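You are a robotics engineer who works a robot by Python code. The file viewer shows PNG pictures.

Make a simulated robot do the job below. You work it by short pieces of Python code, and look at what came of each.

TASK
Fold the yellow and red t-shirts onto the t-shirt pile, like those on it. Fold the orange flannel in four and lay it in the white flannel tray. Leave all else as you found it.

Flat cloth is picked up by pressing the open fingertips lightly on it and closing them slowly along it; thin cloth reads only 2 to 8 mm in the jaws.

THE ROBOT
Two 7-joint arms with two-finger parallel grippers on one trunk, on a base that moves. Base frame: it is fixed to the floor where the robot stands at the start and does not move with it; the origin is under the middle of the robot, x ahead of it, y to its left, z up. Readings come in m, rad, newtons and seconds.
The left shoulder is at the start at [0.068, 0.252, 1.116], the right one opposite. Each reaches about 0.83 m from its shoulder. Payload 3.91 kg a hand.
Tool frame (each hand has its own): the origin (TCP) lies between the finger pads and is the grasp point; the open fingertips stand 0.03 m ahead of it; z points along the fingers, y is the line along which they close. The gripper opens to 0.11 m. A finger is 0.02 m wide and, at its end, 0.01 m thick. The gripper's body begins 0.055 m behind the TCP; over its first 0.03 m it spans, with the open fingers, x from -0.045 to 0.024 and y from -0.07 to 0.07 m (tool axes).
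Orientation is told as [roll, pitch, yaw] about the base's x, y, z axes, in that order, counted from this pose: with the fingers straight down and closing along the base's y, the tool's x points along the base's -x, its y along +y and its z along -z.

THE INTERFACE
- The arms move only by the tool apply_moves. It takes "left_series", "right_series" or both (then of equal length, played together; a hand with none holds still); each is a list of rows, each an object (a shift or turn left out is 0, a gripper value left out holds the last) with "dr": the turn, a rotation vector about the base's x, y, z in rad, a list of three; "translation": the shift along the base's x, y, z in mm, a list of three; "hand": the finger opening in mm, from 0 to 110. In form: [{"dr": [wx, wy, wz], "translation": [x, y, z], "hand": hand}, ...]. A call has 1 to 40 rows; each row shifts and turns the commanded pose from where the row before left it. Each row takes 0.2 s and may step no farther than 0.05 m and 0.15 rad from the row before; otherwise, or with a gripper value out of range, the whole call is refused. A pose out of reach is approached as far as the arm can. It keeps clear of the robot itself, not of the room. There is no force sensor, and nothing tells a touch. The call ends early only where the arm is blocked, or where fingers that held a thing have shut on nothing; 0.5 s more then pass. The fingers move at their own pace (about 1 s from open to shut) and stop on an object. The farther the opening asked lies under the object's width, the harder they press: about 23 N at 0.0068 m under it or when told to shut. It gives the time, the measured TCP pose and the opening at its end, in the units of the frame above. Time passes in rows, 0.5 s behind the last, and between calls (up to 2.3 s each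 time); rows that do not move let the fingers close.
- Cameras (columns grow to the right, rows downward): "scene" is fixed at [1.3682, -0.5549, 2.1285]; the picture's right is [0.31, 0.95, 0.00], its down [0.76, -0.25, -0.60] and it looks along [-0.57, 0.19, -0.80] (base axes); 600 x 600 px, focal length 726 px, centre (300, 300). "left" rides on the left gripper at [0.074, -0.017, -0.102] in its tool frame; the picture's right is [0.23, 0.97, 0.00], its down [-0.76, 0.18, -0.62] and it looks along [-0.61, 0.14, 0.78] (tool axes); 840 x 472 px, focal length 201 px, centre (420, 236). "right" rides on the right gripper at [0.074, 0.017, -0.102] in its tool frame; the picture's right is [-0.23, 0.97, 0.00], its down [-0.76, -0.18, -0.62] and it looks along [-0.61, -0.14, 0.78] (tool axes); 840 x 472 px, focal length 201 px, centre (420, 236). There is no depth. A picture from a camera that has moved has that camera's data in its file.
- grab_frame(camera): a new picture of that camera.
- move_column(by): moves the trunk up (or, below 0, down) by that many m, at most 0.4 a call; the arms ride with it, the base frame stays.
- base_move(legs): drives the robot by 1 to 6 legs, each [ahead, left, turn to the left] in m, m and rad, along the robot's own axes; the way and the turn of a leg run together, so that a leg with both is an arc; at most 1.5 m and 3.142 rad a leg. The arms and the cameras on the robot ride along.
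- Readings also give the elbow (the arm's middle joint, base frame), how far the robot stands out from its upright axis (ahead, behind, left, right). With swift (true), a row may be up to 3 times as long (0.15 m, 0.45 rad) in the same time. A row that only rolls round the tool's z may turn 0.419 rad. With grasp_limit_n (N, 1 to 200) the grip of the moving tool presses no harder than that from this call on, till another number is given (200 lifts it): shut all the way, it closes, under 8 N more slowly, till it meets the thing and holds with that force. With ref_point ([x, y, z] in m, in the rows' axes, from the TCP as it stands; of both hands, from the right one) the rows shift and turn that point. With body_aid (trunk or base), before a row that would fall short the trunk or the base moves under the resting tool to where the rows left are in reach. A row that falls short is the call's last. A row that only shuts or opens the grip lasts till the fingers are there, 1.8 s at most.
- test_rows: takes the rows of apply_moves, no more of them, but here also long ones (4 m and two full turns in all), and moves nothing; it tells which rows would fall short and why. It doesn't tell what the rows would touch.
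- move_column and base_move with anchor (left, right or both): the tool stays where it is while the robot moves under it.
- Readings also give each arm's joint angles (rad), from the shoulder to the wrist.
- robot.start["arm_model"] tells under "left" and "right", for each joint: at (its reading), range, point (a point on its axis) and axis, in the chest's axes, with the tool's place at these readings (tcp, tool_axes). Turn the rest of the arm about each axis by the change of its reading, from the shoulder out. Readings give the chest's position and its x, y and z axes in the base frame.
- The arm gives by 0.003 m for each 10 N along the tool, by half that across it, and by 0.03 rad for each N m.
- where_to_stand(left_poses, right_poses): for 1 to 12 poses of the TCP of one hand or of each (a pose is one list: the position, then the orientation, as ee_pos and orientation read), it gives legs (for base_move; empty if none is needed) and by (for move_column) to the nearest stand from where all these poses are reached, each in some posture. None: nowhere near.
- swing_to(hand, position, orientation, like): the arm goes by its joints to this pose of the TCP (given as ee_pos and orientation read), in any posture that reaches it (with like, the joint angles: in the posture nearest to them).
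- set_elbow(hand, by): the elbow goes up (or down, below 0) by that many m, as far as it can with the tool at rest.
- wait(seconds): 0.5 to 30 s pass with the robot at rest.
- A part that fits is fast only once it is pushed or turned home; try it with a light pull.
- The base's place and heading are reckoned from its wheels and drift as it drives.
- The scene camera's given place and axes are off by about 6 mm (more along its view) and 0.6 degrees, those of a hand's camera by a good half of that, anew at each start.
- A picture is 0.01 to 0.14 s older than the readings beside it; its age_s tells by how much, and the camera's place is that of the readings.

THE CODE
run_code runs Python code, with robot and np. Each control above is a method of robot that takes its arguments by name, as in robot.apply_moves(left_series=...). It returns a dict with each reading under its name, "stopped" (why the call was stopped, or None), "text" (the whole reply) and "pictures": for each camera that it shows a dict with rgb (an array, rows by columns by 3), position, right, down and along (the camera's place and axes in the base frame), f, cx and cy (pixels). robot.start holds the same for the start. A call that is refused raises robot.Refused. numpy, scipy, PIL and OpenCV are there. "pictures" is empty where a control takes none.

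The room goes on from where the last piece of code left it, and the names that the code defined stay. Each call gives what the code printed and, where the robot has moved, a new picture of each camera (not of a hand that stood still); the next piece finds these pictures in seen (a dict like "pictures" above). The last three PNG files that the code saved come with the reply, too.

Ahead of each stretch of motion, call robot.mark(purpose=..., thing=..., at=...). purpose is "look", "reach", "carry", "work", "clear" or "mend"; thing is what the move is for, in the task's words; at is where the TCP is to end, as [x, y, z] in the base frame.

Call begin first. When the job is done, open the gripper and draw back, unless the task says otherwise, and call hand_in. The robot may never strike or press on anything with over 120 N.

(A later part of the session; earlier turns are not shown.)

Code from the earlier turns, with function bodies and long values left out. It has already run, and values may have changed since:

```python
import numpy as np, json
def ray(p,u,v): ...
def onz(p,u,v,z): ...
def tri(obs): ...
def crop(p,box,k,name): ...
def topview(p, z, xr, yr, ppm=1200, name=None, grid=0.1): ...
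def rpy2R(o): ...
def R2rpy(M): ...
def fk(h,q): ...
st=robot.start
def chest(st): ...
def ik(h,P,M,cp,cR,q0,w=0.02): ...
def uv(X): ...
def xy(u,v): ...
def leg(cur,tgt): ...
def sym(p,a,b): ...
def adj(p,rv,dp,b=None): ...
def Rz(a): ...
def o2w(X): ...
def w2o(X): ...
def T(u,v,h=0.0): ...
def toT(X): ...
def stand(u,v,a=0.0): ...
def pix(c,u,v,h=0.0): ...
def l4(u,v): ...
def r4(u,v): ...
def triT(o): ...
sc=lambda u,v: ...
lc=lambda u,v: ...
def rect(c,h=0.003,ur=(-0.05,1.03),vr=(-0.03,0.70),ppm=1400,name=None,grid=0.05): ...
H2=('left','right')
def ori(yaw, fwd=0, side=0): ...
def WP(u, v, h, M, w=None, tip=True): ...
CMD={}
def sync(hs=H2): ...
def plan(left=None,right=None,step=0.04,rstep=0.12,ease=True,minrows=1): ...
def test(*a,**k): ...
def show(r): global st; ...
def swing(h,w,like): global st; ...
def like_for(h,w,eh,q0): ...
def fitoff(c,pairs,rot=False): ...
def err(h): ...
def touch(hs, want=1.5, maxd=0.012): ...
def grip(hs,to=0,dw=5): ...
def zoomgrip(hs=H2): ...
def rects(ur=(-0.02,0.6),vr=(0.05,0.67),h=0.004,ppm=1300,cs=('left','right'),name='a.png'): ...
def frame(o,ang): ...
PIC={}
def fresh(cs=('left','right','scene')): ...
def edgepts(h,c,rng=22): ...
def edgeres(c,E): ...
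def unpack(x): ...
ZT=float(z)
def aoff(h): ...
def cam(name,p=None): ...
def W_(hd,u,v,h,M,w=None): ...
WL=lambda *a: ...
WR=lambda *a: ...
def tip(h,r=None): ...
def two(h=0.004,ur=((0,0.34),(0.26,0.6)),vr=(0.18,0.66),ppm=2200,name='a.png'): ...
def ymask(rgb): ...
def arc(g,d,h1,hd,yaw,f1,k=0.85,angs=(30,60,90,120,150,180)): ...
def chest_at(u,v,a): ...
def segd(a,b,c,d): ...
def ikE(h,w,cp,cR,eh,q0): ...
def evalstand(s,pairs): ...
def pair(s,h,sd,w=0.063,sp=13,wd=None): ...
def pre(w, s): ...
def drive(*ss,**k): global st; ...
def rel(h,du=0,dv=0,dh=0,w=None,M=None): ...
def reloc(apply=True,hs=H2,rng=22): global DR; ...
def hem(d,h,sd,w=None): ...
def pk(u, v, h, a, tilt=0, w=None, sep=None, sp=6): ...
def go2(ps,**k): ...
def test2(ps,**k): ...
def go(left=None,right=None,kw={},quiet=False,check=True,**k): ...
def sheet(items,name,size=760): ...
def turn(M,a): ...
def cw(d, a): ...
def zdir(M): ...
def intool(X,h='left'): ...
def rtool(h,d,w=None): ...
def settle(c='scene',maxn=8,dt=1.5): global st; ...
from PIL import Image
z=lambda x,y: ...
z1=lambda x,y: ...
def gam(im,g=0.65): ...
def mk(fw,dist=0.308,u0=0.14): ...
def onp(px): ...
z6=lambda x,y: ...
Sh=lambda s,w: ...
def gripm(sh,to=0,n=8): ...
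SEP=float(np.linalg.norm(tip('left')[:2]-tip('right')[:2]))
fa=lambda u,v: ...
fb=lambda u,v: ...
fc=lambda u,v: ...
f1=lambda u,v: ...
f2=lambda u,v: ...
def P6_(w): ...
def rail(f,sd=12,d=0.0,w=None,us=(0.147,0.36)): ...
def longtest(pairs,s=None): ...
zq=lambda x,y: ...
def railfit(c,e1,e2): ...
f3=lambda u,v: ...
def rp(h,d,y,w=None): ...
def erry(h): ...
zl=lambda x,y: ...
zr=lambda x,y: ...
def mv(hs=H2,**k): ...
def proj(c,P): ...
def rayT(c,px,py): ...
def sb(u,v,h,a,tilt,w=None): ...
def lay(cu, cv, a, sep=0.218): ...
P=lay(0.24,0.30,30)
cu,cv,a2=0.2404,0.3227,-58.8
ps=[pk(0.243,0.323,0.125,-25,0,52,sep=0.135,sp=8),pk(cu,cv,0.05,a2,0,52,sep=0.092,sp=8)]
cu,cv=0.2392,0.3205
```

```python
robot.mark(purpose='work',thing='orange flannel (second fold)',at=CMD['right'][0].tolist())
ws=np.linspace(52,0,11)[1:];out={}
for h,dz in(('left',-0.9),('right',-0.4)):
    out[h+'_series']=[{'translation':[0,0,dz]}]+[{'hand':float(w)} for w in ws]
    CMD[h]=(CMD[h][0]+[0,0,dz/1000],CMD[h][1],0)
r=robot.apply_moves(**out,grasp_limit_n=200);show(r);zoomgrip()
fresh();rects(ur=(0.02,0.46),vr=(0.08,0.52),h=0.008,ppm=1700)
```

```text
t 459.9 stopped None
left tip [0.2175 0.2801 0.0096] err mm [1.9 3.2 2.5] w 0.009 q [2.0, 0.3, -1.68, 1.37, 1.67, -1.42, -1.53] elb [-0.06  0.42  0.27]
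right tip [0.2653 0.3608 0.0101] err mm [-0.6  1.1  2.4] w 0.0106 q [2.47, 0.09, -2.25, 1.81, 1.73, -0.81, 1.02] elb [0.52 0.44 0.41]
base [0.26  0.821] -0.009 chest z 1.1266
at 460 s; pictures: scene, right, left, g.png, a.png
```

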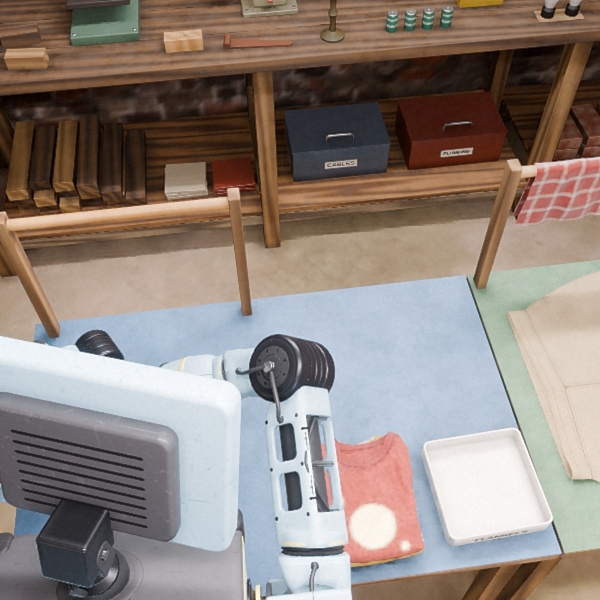

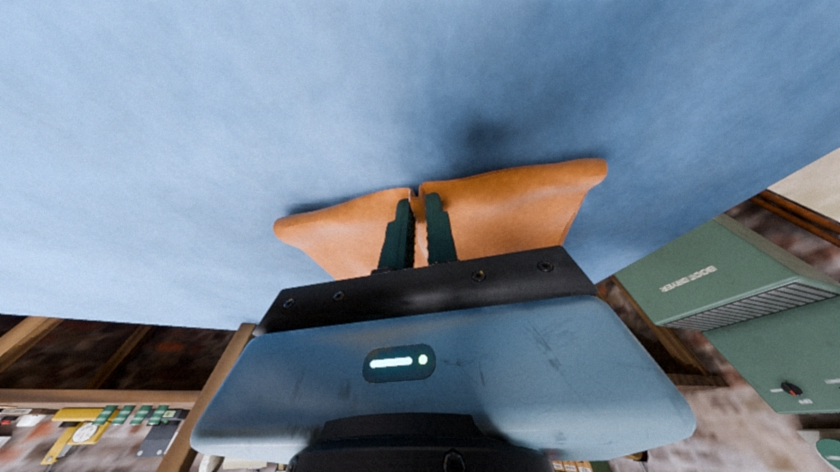

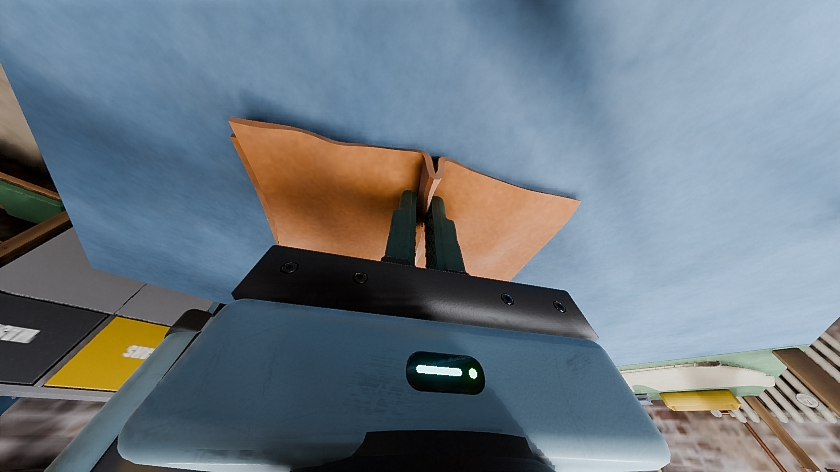

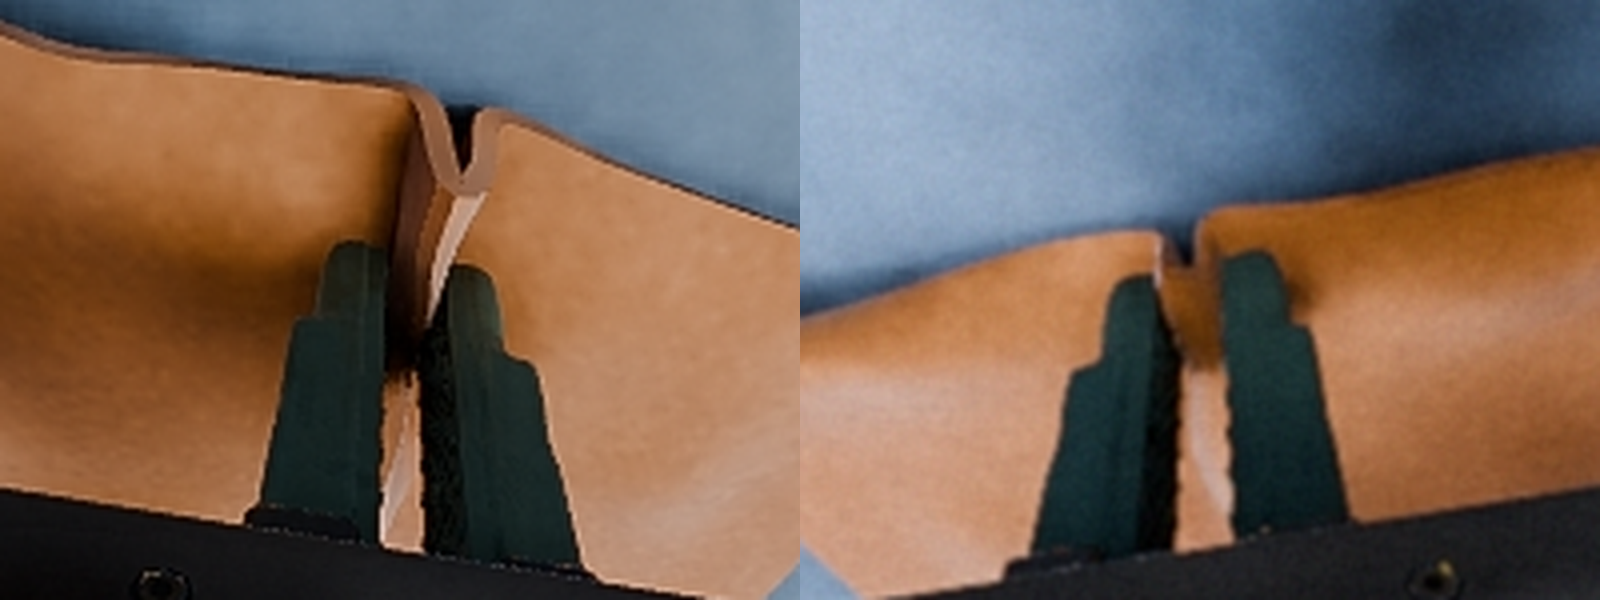

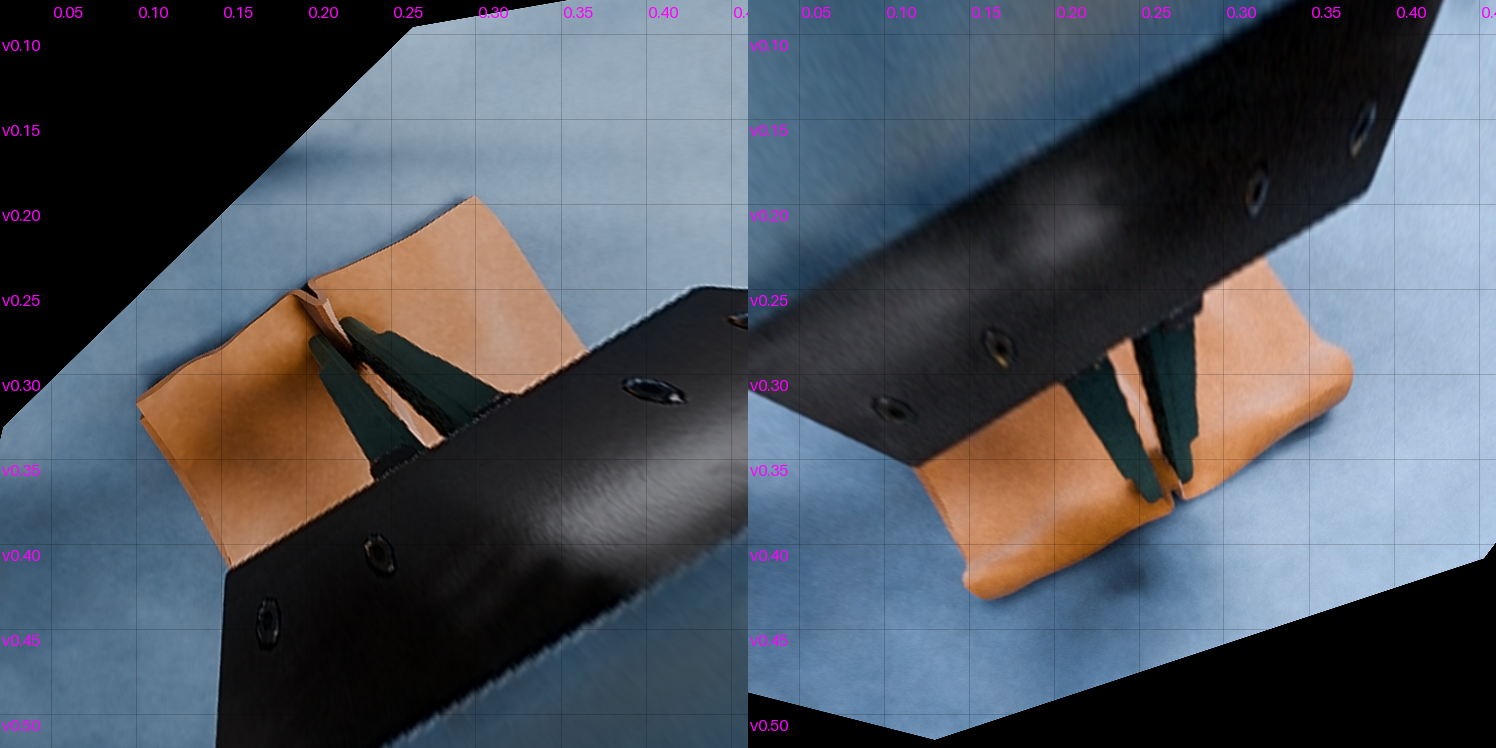

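```python
SEP=float(np.linalg.norm(tip('right')[:2]-tip('left')[:2]));print(SEP)
SEP=0.096
def pf(u,v,h,a=0,t=0,w=None,sep=None): return pk(u,v,h,a,t,w,sep=sep or SEP,sp=8)
ps=[pf(cu,cv,0.06,a2),pf(cu,cv,0.14,a2),pf(0.25,0.31,0.22,-32,4),pf(0.26,0.29,0.265,0,10)]
robot.mark(purpose='carry',thing='orange flannel',at=ps[-1][1][0].tolist())
go2(ps,step=0.028,rstep=0.11)
fresh()
im=Image.new('RGB',(1440,1080))
for i,h in enumerate(H2): im.paste(Image.fromarray(PIC[h]['rgb']).crop((360,80,480,260)).resize((720,1080),Image.LANCZOS),(720*i,0))
im.save('a.png')
```

```text
0.09373707573718776
t 463.6 stopped None
left tip [0.2145 0.2902 0.2648] err mm [ 0.6  2.4 -0.2] w 0.008 q [2.47, 0.41, -1.56, 1.6, 1.83, -1.54, -0.36] elb [-0.09  0.46  0.42]
right tip [0.3087 0.2897 0.2647] err mm [-0.3  0.8 -0.3] w 0.0103 q [2.6, 0.36, -1.76, 1.54, 1.97, -1.4, -0.44] elb [0.61 0.48 0.46]
base [0.26  0.821] -0.009 chest z 1.1259
at 464 s; pictures: scene, right, left, a.png
```

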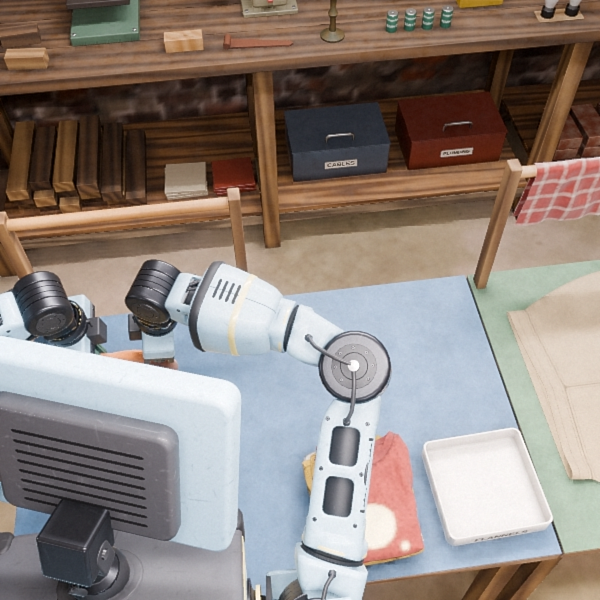

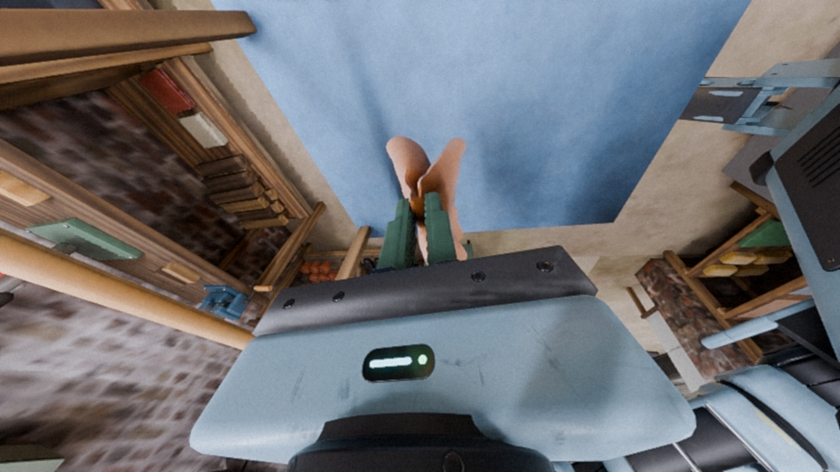

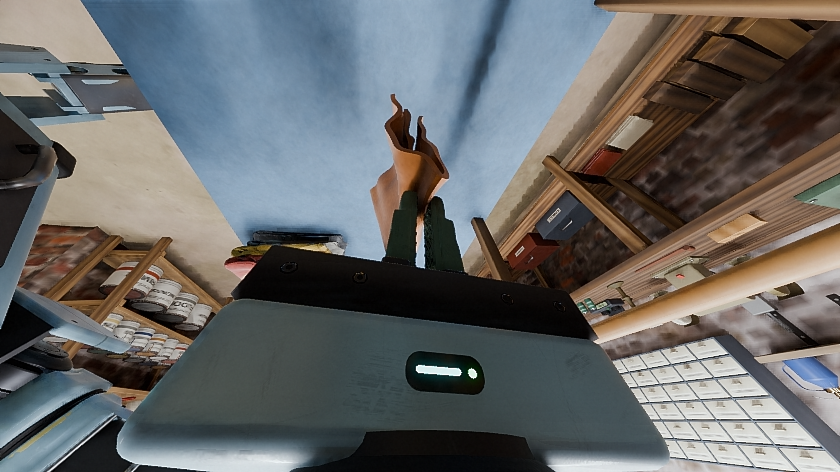

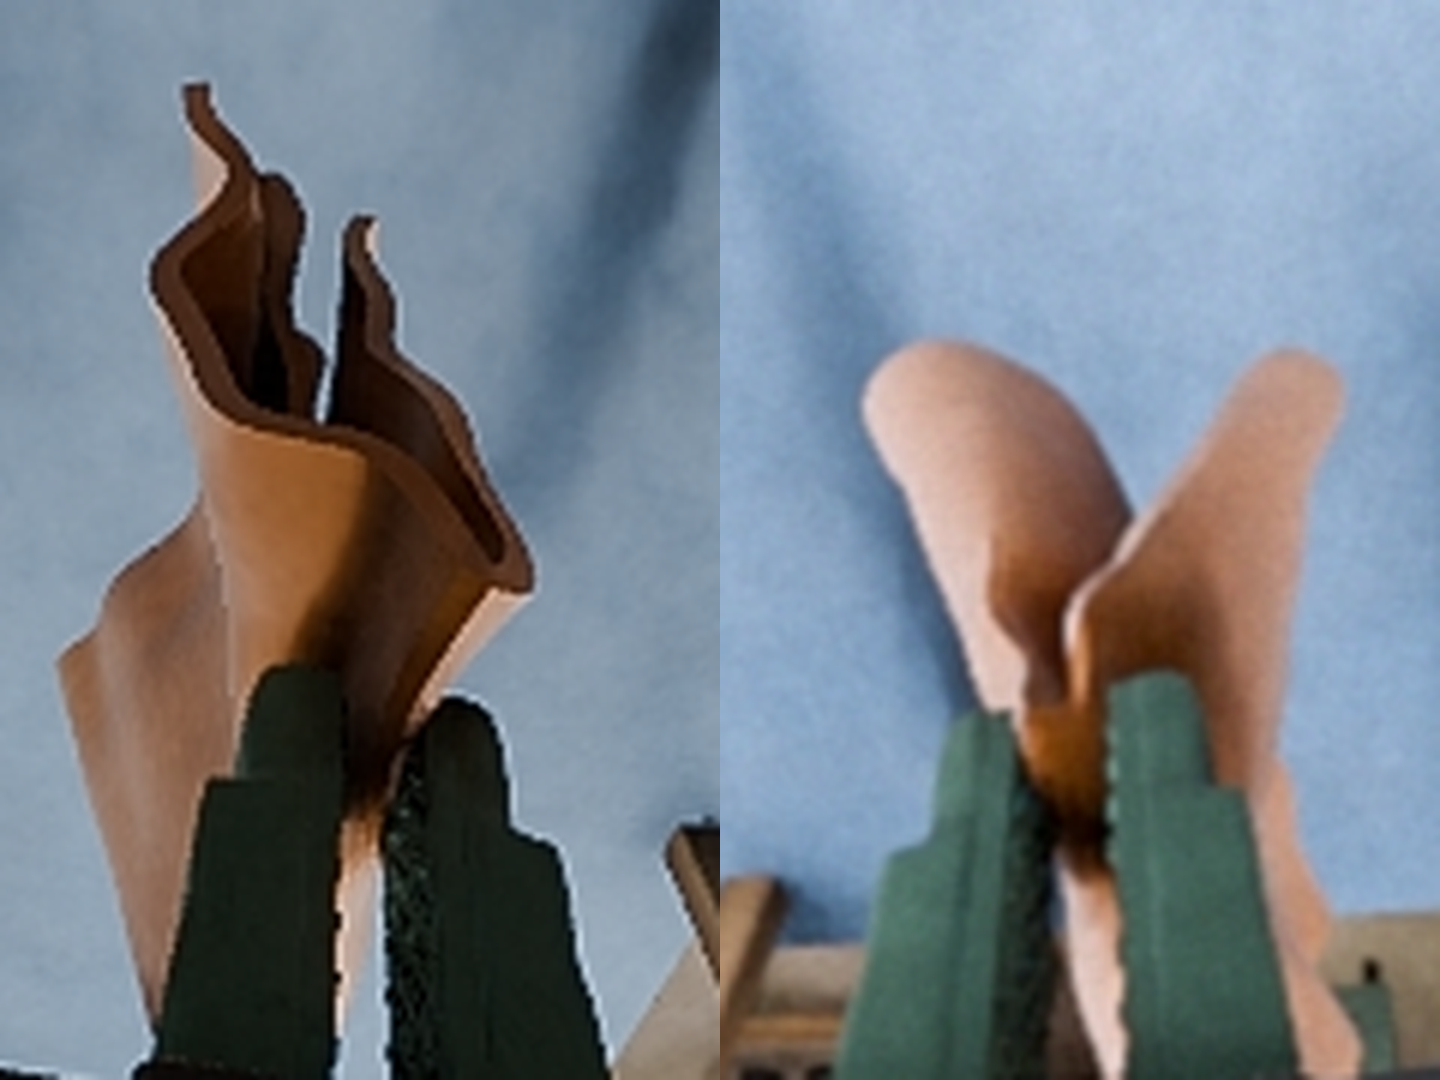

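```python
rect(cam('left'),-ZT,(0.0,2.2),(0.2,1.9),450,name='a.png',grid=0.25)
rect(cam('scene'),0.038,(0.70,1.0),(0.35,0.65),3000,name='s.png')
S1=(0.86,0.99,0)
L=[pf(0.862,0.37,0.16,2,38),pf(0.862,0.42,0.12,2,40),pf(0.862,0.49,0.075,2,40),pf(0.862,0.545,0.028,2,35),pf(0.862,0.56,0.08,2,25),pf(0.862,0.55,0.2,2,10)]
print(evalstand(S1,L));print(longtest(L,S1))
```

```text
[[0.45, 0.46, 0.16, 0.0], [0.4, 0.41, 0.16, 0.0], [0.34, 0.35, 0.16, 0.0], [0.32, 0.32, 0.16, 0.0], [0.32, 0.33, 0.16, 0.0], [0.39, 0.4, 0.16, 0.0]]
every row is in reach
at 464 s; pictures: scene, a.png, s.png
```

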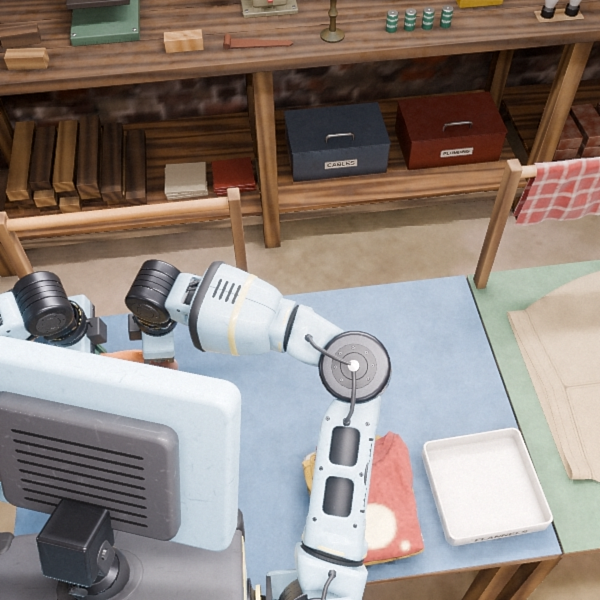

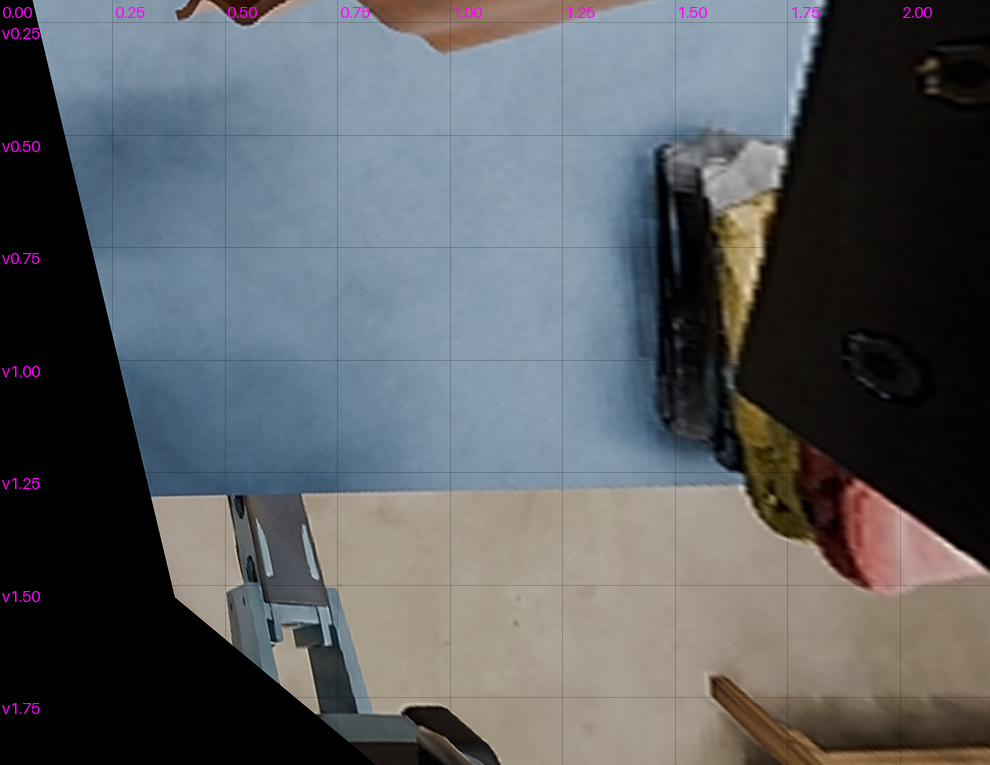

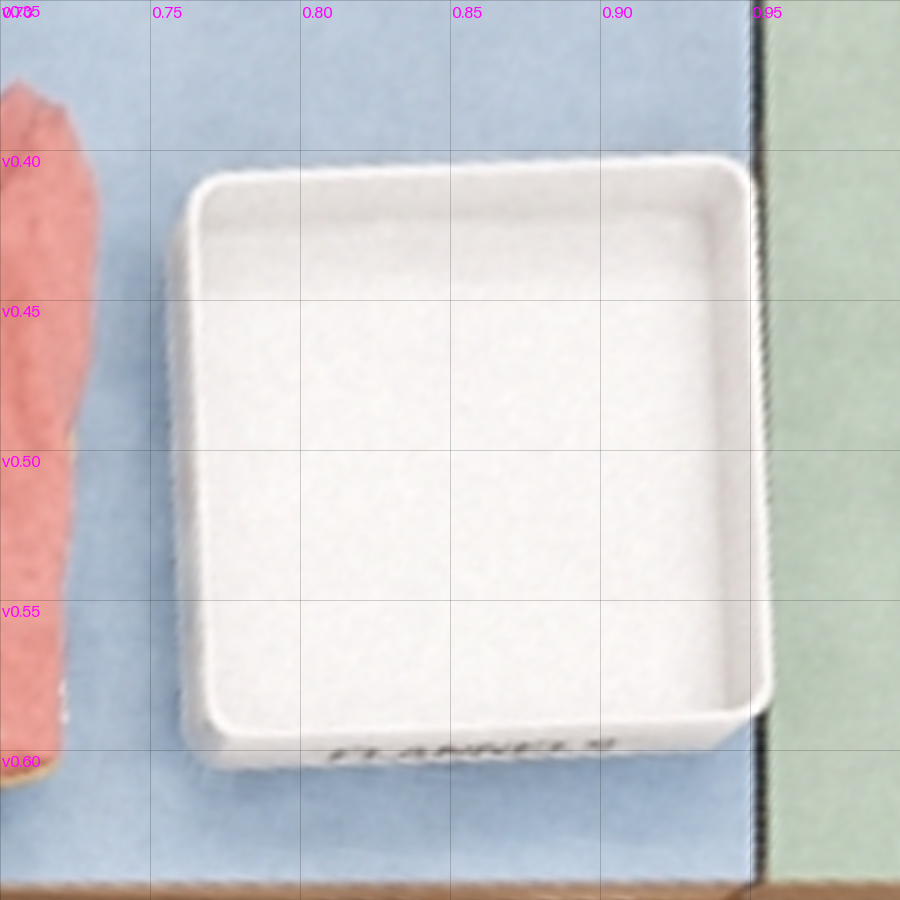

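```python
robot.mark(purpose='carry',thing='orange flannel',at=T(0.915,0.46,0.295).tolist())
drive((0.865,0.99,-0.5))
fresh();reloc(False)
rects(ur=(0.66,1.06),vr=(0.28,0.68),h=0.038,ppm=1800)
```

```text
t 470.5 stopped None
left tip [0.8284 0.4628 0.2654] err mm [0. 0. 0.] w 0.008 q [2.47, 0.41, -1.56, 1.6, 1.83, -1.54, -0.36] elb [0.52 0.63 0.42]
right tip [0.9231 0.4618 0.2649] err mm [0. 0. 0.] w 0.0103 q [2.6, 0.36, -1.76, 1.54, 1.97, -1.4, -0.44] elb [1.22 0.65 0.46]
base [0.8776 0.9936] -0.002 chest z 1.1263
reloc [0.0003 0.091  0.0007] {'left': [4, 3, 0, 0], 'right': [0, 0, 0, 0]} med 13.59
at 471 s; pictures: scene, right, left, a.png
```

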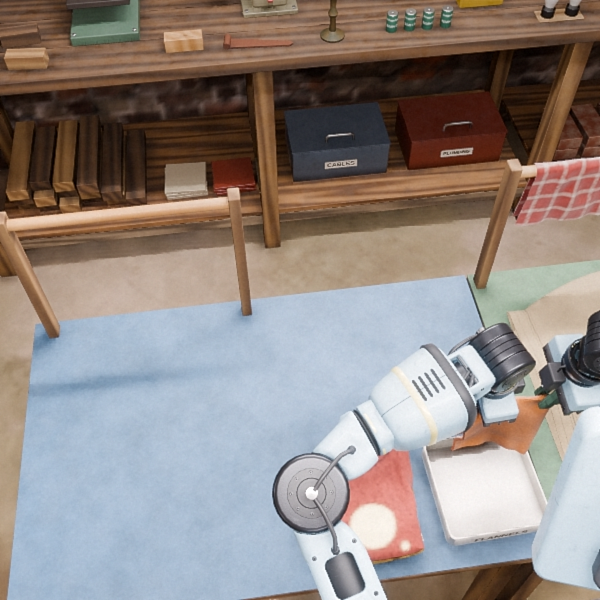

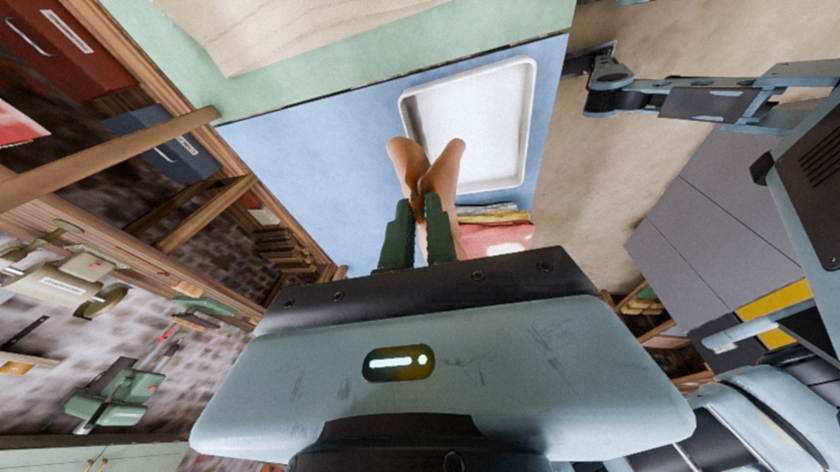

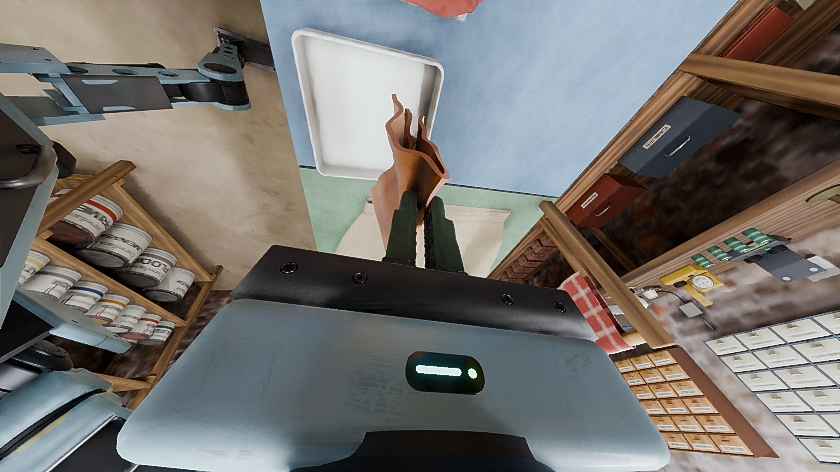

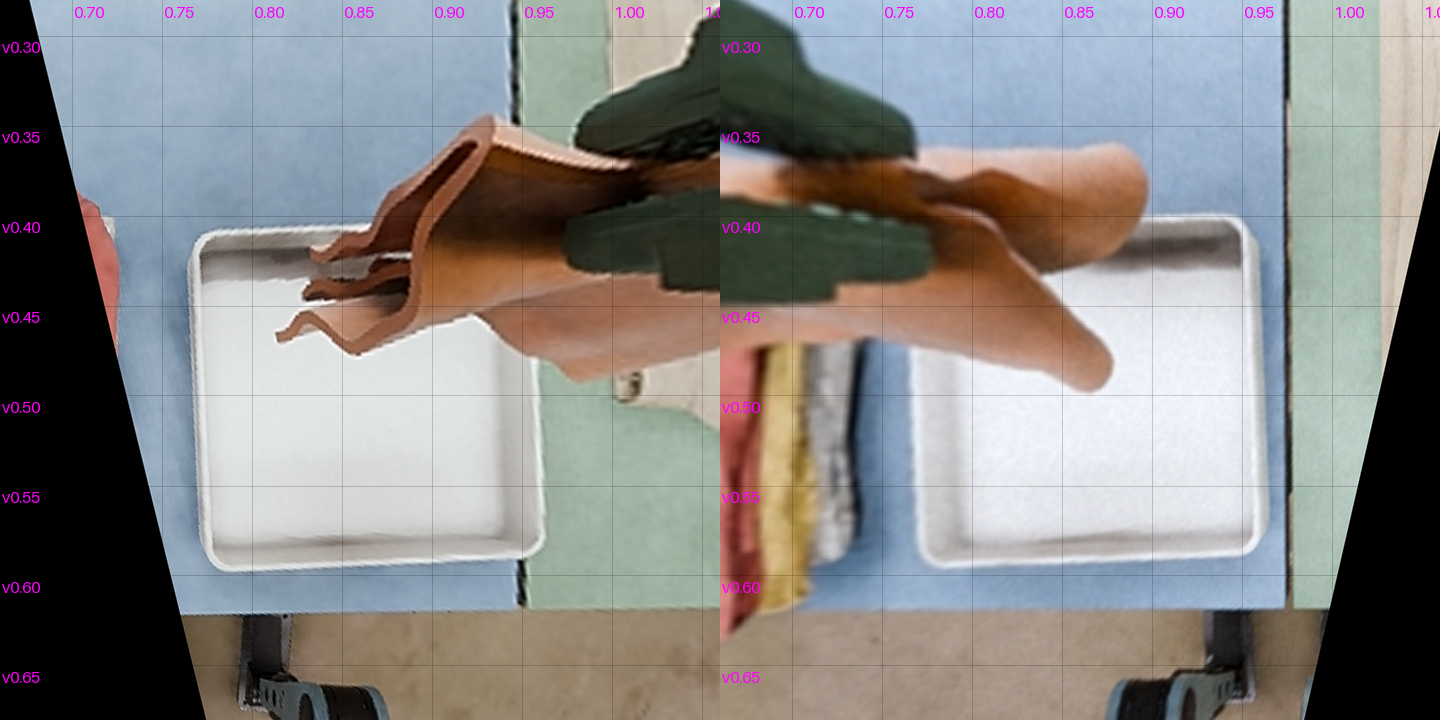

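```python
cs,cl,cr=cam('scene'),cam('left'),cam('right')
Image.fromarray(PIC['scene']['rgb']).crop((420,370,570,490)).resize((1200,960),Image.LANCZOS).save('s.png')
print(triT([(cs,452,449.5),(cl,393,95)]))
print(triT([(cs,523,453),(cr,458,140),(cl,370.5,190)]))
for nm,c,p in(('far hem',cl,(421,117)),('far tube',cr,(395,138)),('inner',cl,(406,110))):
    o,d=rayT(c,*p);print(nm,[(o+d*(h-o[2])/d[2]).round(3).tolist() for h in (0.14,0.15,0.16)])
print(triT([(cl,293,33),(cr,522,187)]),triT([(cl,317,174),(cr,535,59)]),triT([(cr,401,95)]+[(cs,517,429.5)]))
```

```text
(array([0.7836, 0.4842, 0.1614]), [0.0032, 0.0032])
(array([0.9122, 0.4932, 0.1314]), [0.0038, 0.005, 0.0055])
far hem [[0.806, 0.45, 0.14], [0.803, 0.452, 0.15], [0.8, 0.454, 0.16]]
far tube [[0.932, 0.415, 0.14], [0.935, 0.418, 0.15], [0.938, 0.422, 0.16]]
inner [[0.802, 0.467, 0.14], [0.8, 0.469, 0.15], [0.797, 0.47, 0.16]]
(array([0.7774, 0.5913, 0.0495]), [0.0, 0.0]) (array([0.9582, 0.587 , 0.0418]), [0.0027, 0.0027]) (array([0.9514, 0.4036, 0.0278]), [0.0014, 0.0014])
at 471 s; pictures: s.png
```

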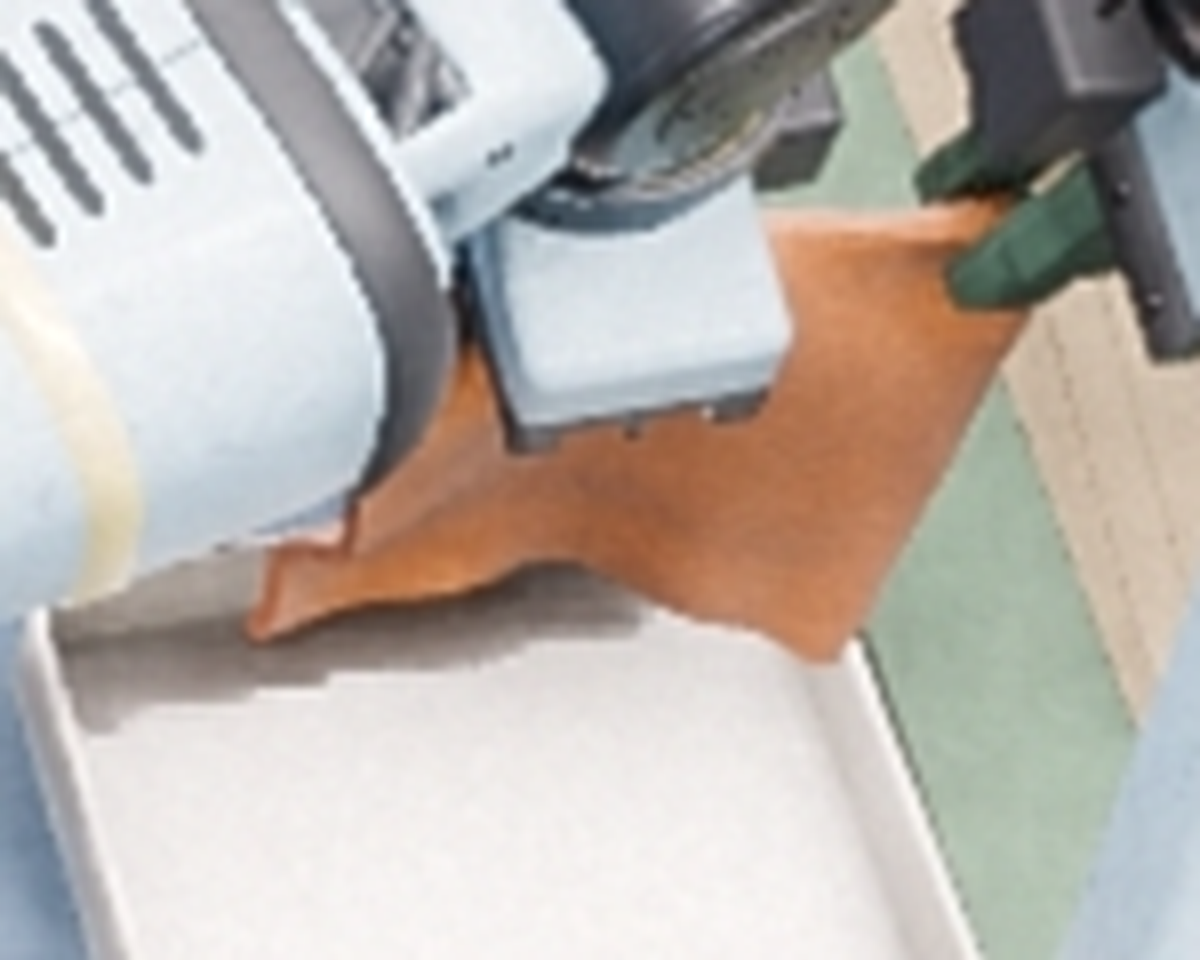

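```python
def pt(v,h,t,w=None): return pf(0.877+(v-0.5)*0.035,v,h,2,t,w)
ps=[pt(0.405,0.205,24),pt(0.388,0.145,34),pt(0.435,0.115,36),pt(0.49,0.08,35),pt(0.527,0.048,31),pt(0.543,0.027,28)]
robot.mark(purpose='carry',thing='orange flannel into the white flannel tray',at=ps[-1][1][0].tolist())
go2(ps,step=0.025)
fresh()
im=Image.new('RGB',(1600,900))
for i,h in enumerate(H2): im.paste(Image.fromarray(PIC[h]['rgb']).crop((270,10,590,370)).resize((800,900),Image.LANCZOS),(800*i,0))
im.save('a.png')
```

```text
t 474.8 stopped None
left tip [0.8312 0.5454 0.0266] err mm [ 0.9  0.4 -0.4] w 0.0078 q [2.14, 0.45, -1.91, 2.24, 0.89, -1.31, 0.38] elb [0.51 0.61 0.31]
right tip [0.926  0.5414 0.0272] err mm [ 0.1 -0.6  0.1] w 0.0101 q [2.33, 0.38, -2.1, 2.21, 0.93, -1.09, 0.41] elb [1.23 0.61 0.36]
base [0.8777 0.9936] -0.002 chest z 1.1261
at 475 s; pictures: scene, right, left, a.png
```

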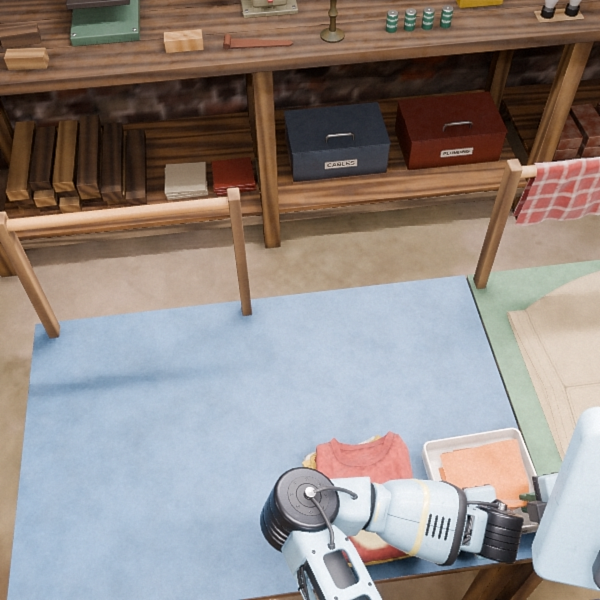

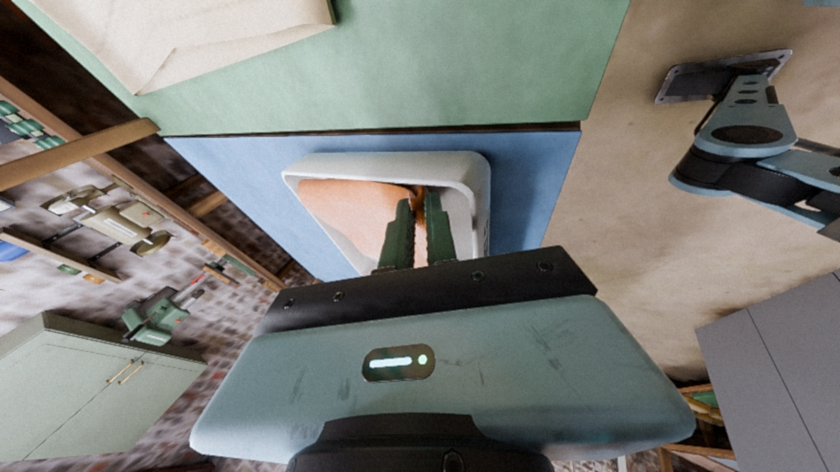

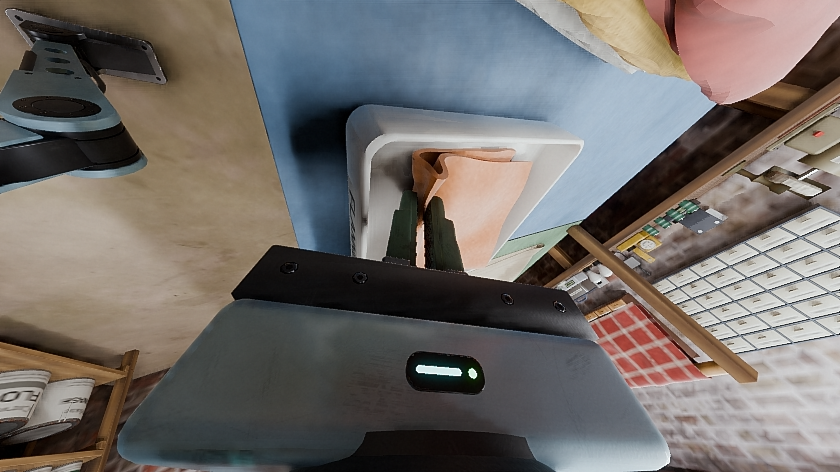

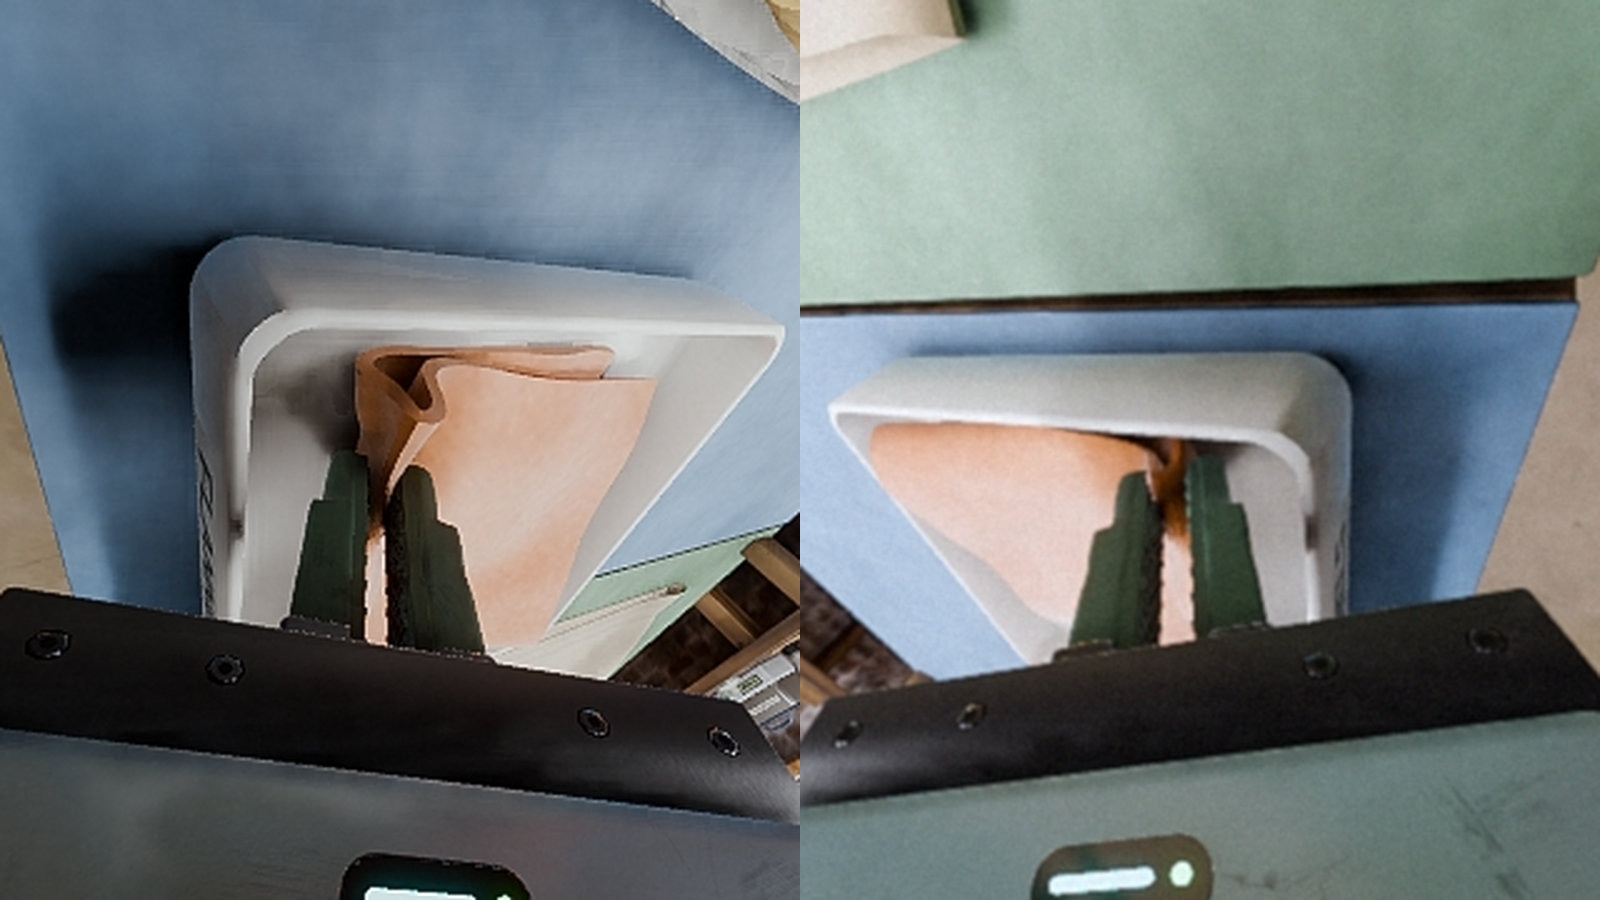

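```python
ps=[pt(0.553,0.048,28,26),pt(0.566,0.085,24,30),pf(0.879,0.572,0.14,1,15,50,sep=0.125),pf(0.879,0.565,0.20,0,8,75,sep=0.19)]
robot.mark(purpose='clear',thing='orange flannel',at=ps[-1][1][0].tolist())
go2([pt(0.542,0.028,28,23)],minrows=2,quiet=True)
go2(ps,step=0.025)
fresh();rects(ur=(0.72,1.0),vr=(0.36,0.64),h=0.015,ppm=2600)
```

```text
t 478.2 stopped None
left tip [0.7837 0.5654 0.1997] err mm [ 0.3 -0.5 -0.3] w 0.0754 q [2.4, 0.65, -1.56, 2.11, 1.79, -1.46, -0.1] elb [0.45 0.66 0.39]
right tip [0.9734 0.5651 0.2004] err mm [ 0.  -0.6  0.4] w 0.075 q [2.62, 0.62, -1.81, 2.08, 1.89, -1.28, -0.18] elb [1.3  0.68 0.44]
base [0.8777 0.9936] -0.002 chest z 1.1264
at 478 s; pictures: scene, right, left, a.png
```

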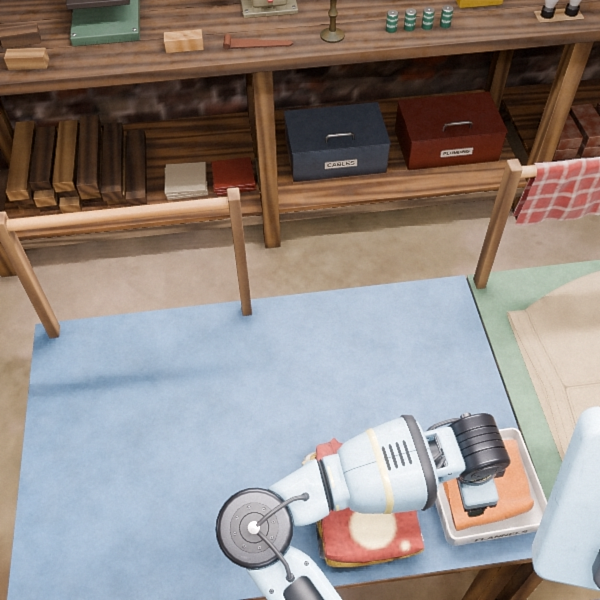

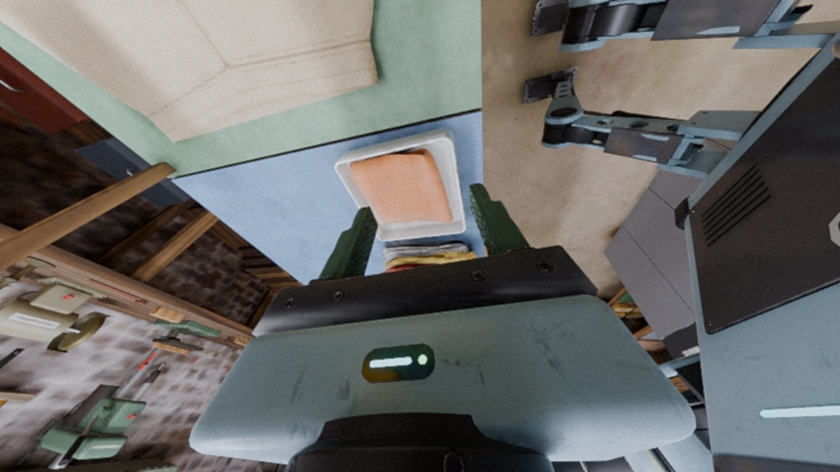

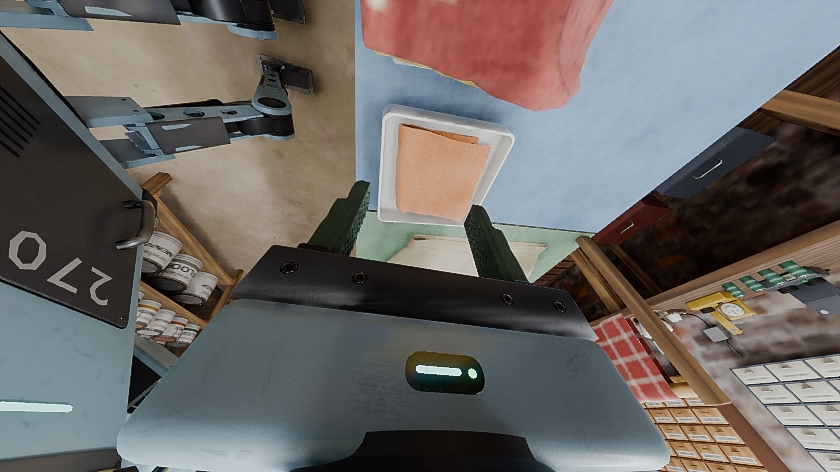

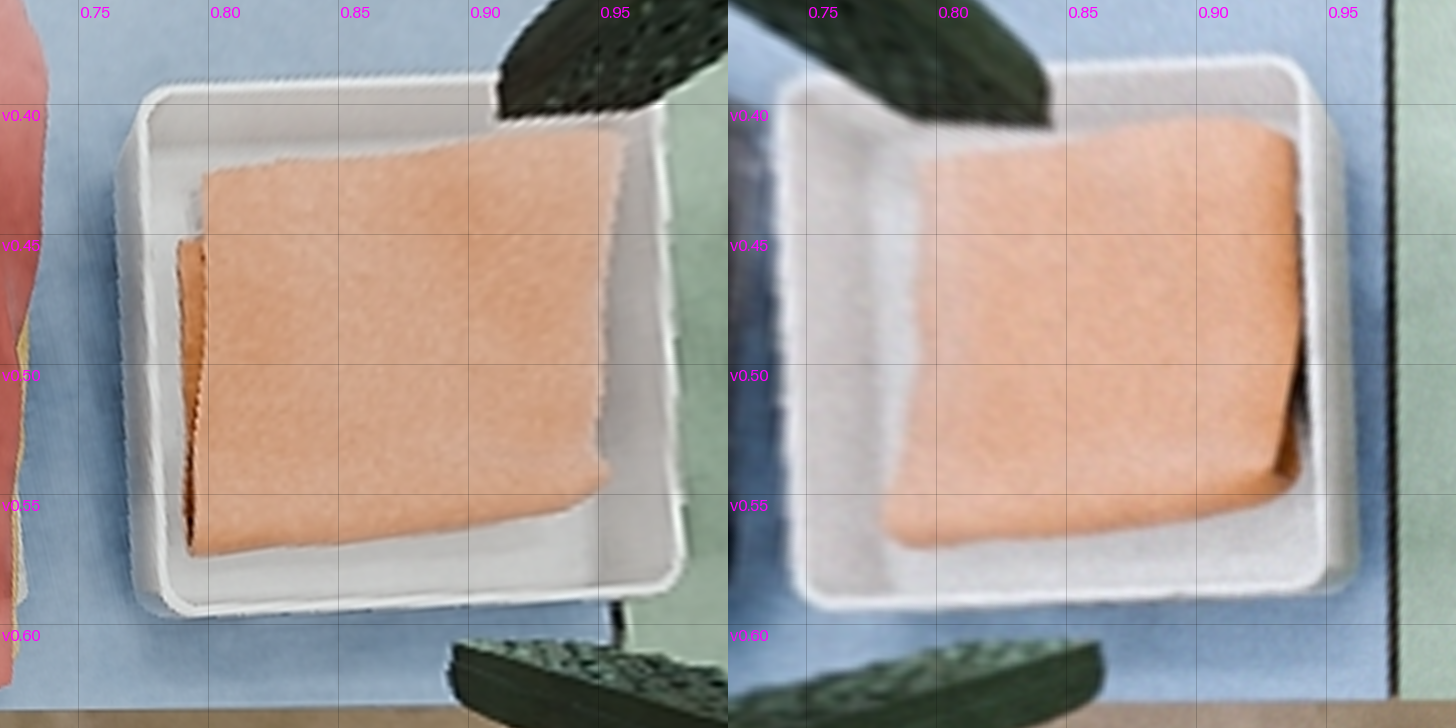

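```python
Image.fromarray(PIC['left']['rgb']).crop((360,85,540,240)).resize((1080,930),Image.LANCZOS).save('g.png')
robot.mark(purpose='clear',thing='table (job finished)',at=T(0.973,0.725,0.23).tolist())
drive((0.878,1.15,-0.1))
fresh()
im=Image.new('RGB',(1800,900))
im.paste(Image.fromarray(robot.start['pictures']['scene']['rgb']).resize((900,900),Image.LANCZOS),(0,0))
im.paste(Image.fromarray(PIC['scene']['rgb']).resize((900,900),Image.LANCZOS),(900,0));im.save('a.png')
Image.fromarray(PIC['scene']['rgb']).crop((285,405,575,585)).resize((1450,900),Image.LANCZOS).save('s.png')
```

```text
t 480.1 stopped None
left tip [0.7848 0.7172 0.1995] err mm [0. 0. 0.] w 0.0754 q [2.4, 0.65, -1.56, 2.11, 1.79, -1.46, -0.1] elb [0.45 0.81 0.39]
right tip [0.9741 0.7175 0.2001] err mm [0. 0. 0.] w 0.075 q [2.62, 0.62, -1.81, 2.08, 1.89, -1.28, -0.18] elb [1.3  0.83 0.44]
base [0.8766 1.1403] -0.006 chest z 1.1261
at 480 s; pictures: scene, right, left, g.png, a.png, s.png
```

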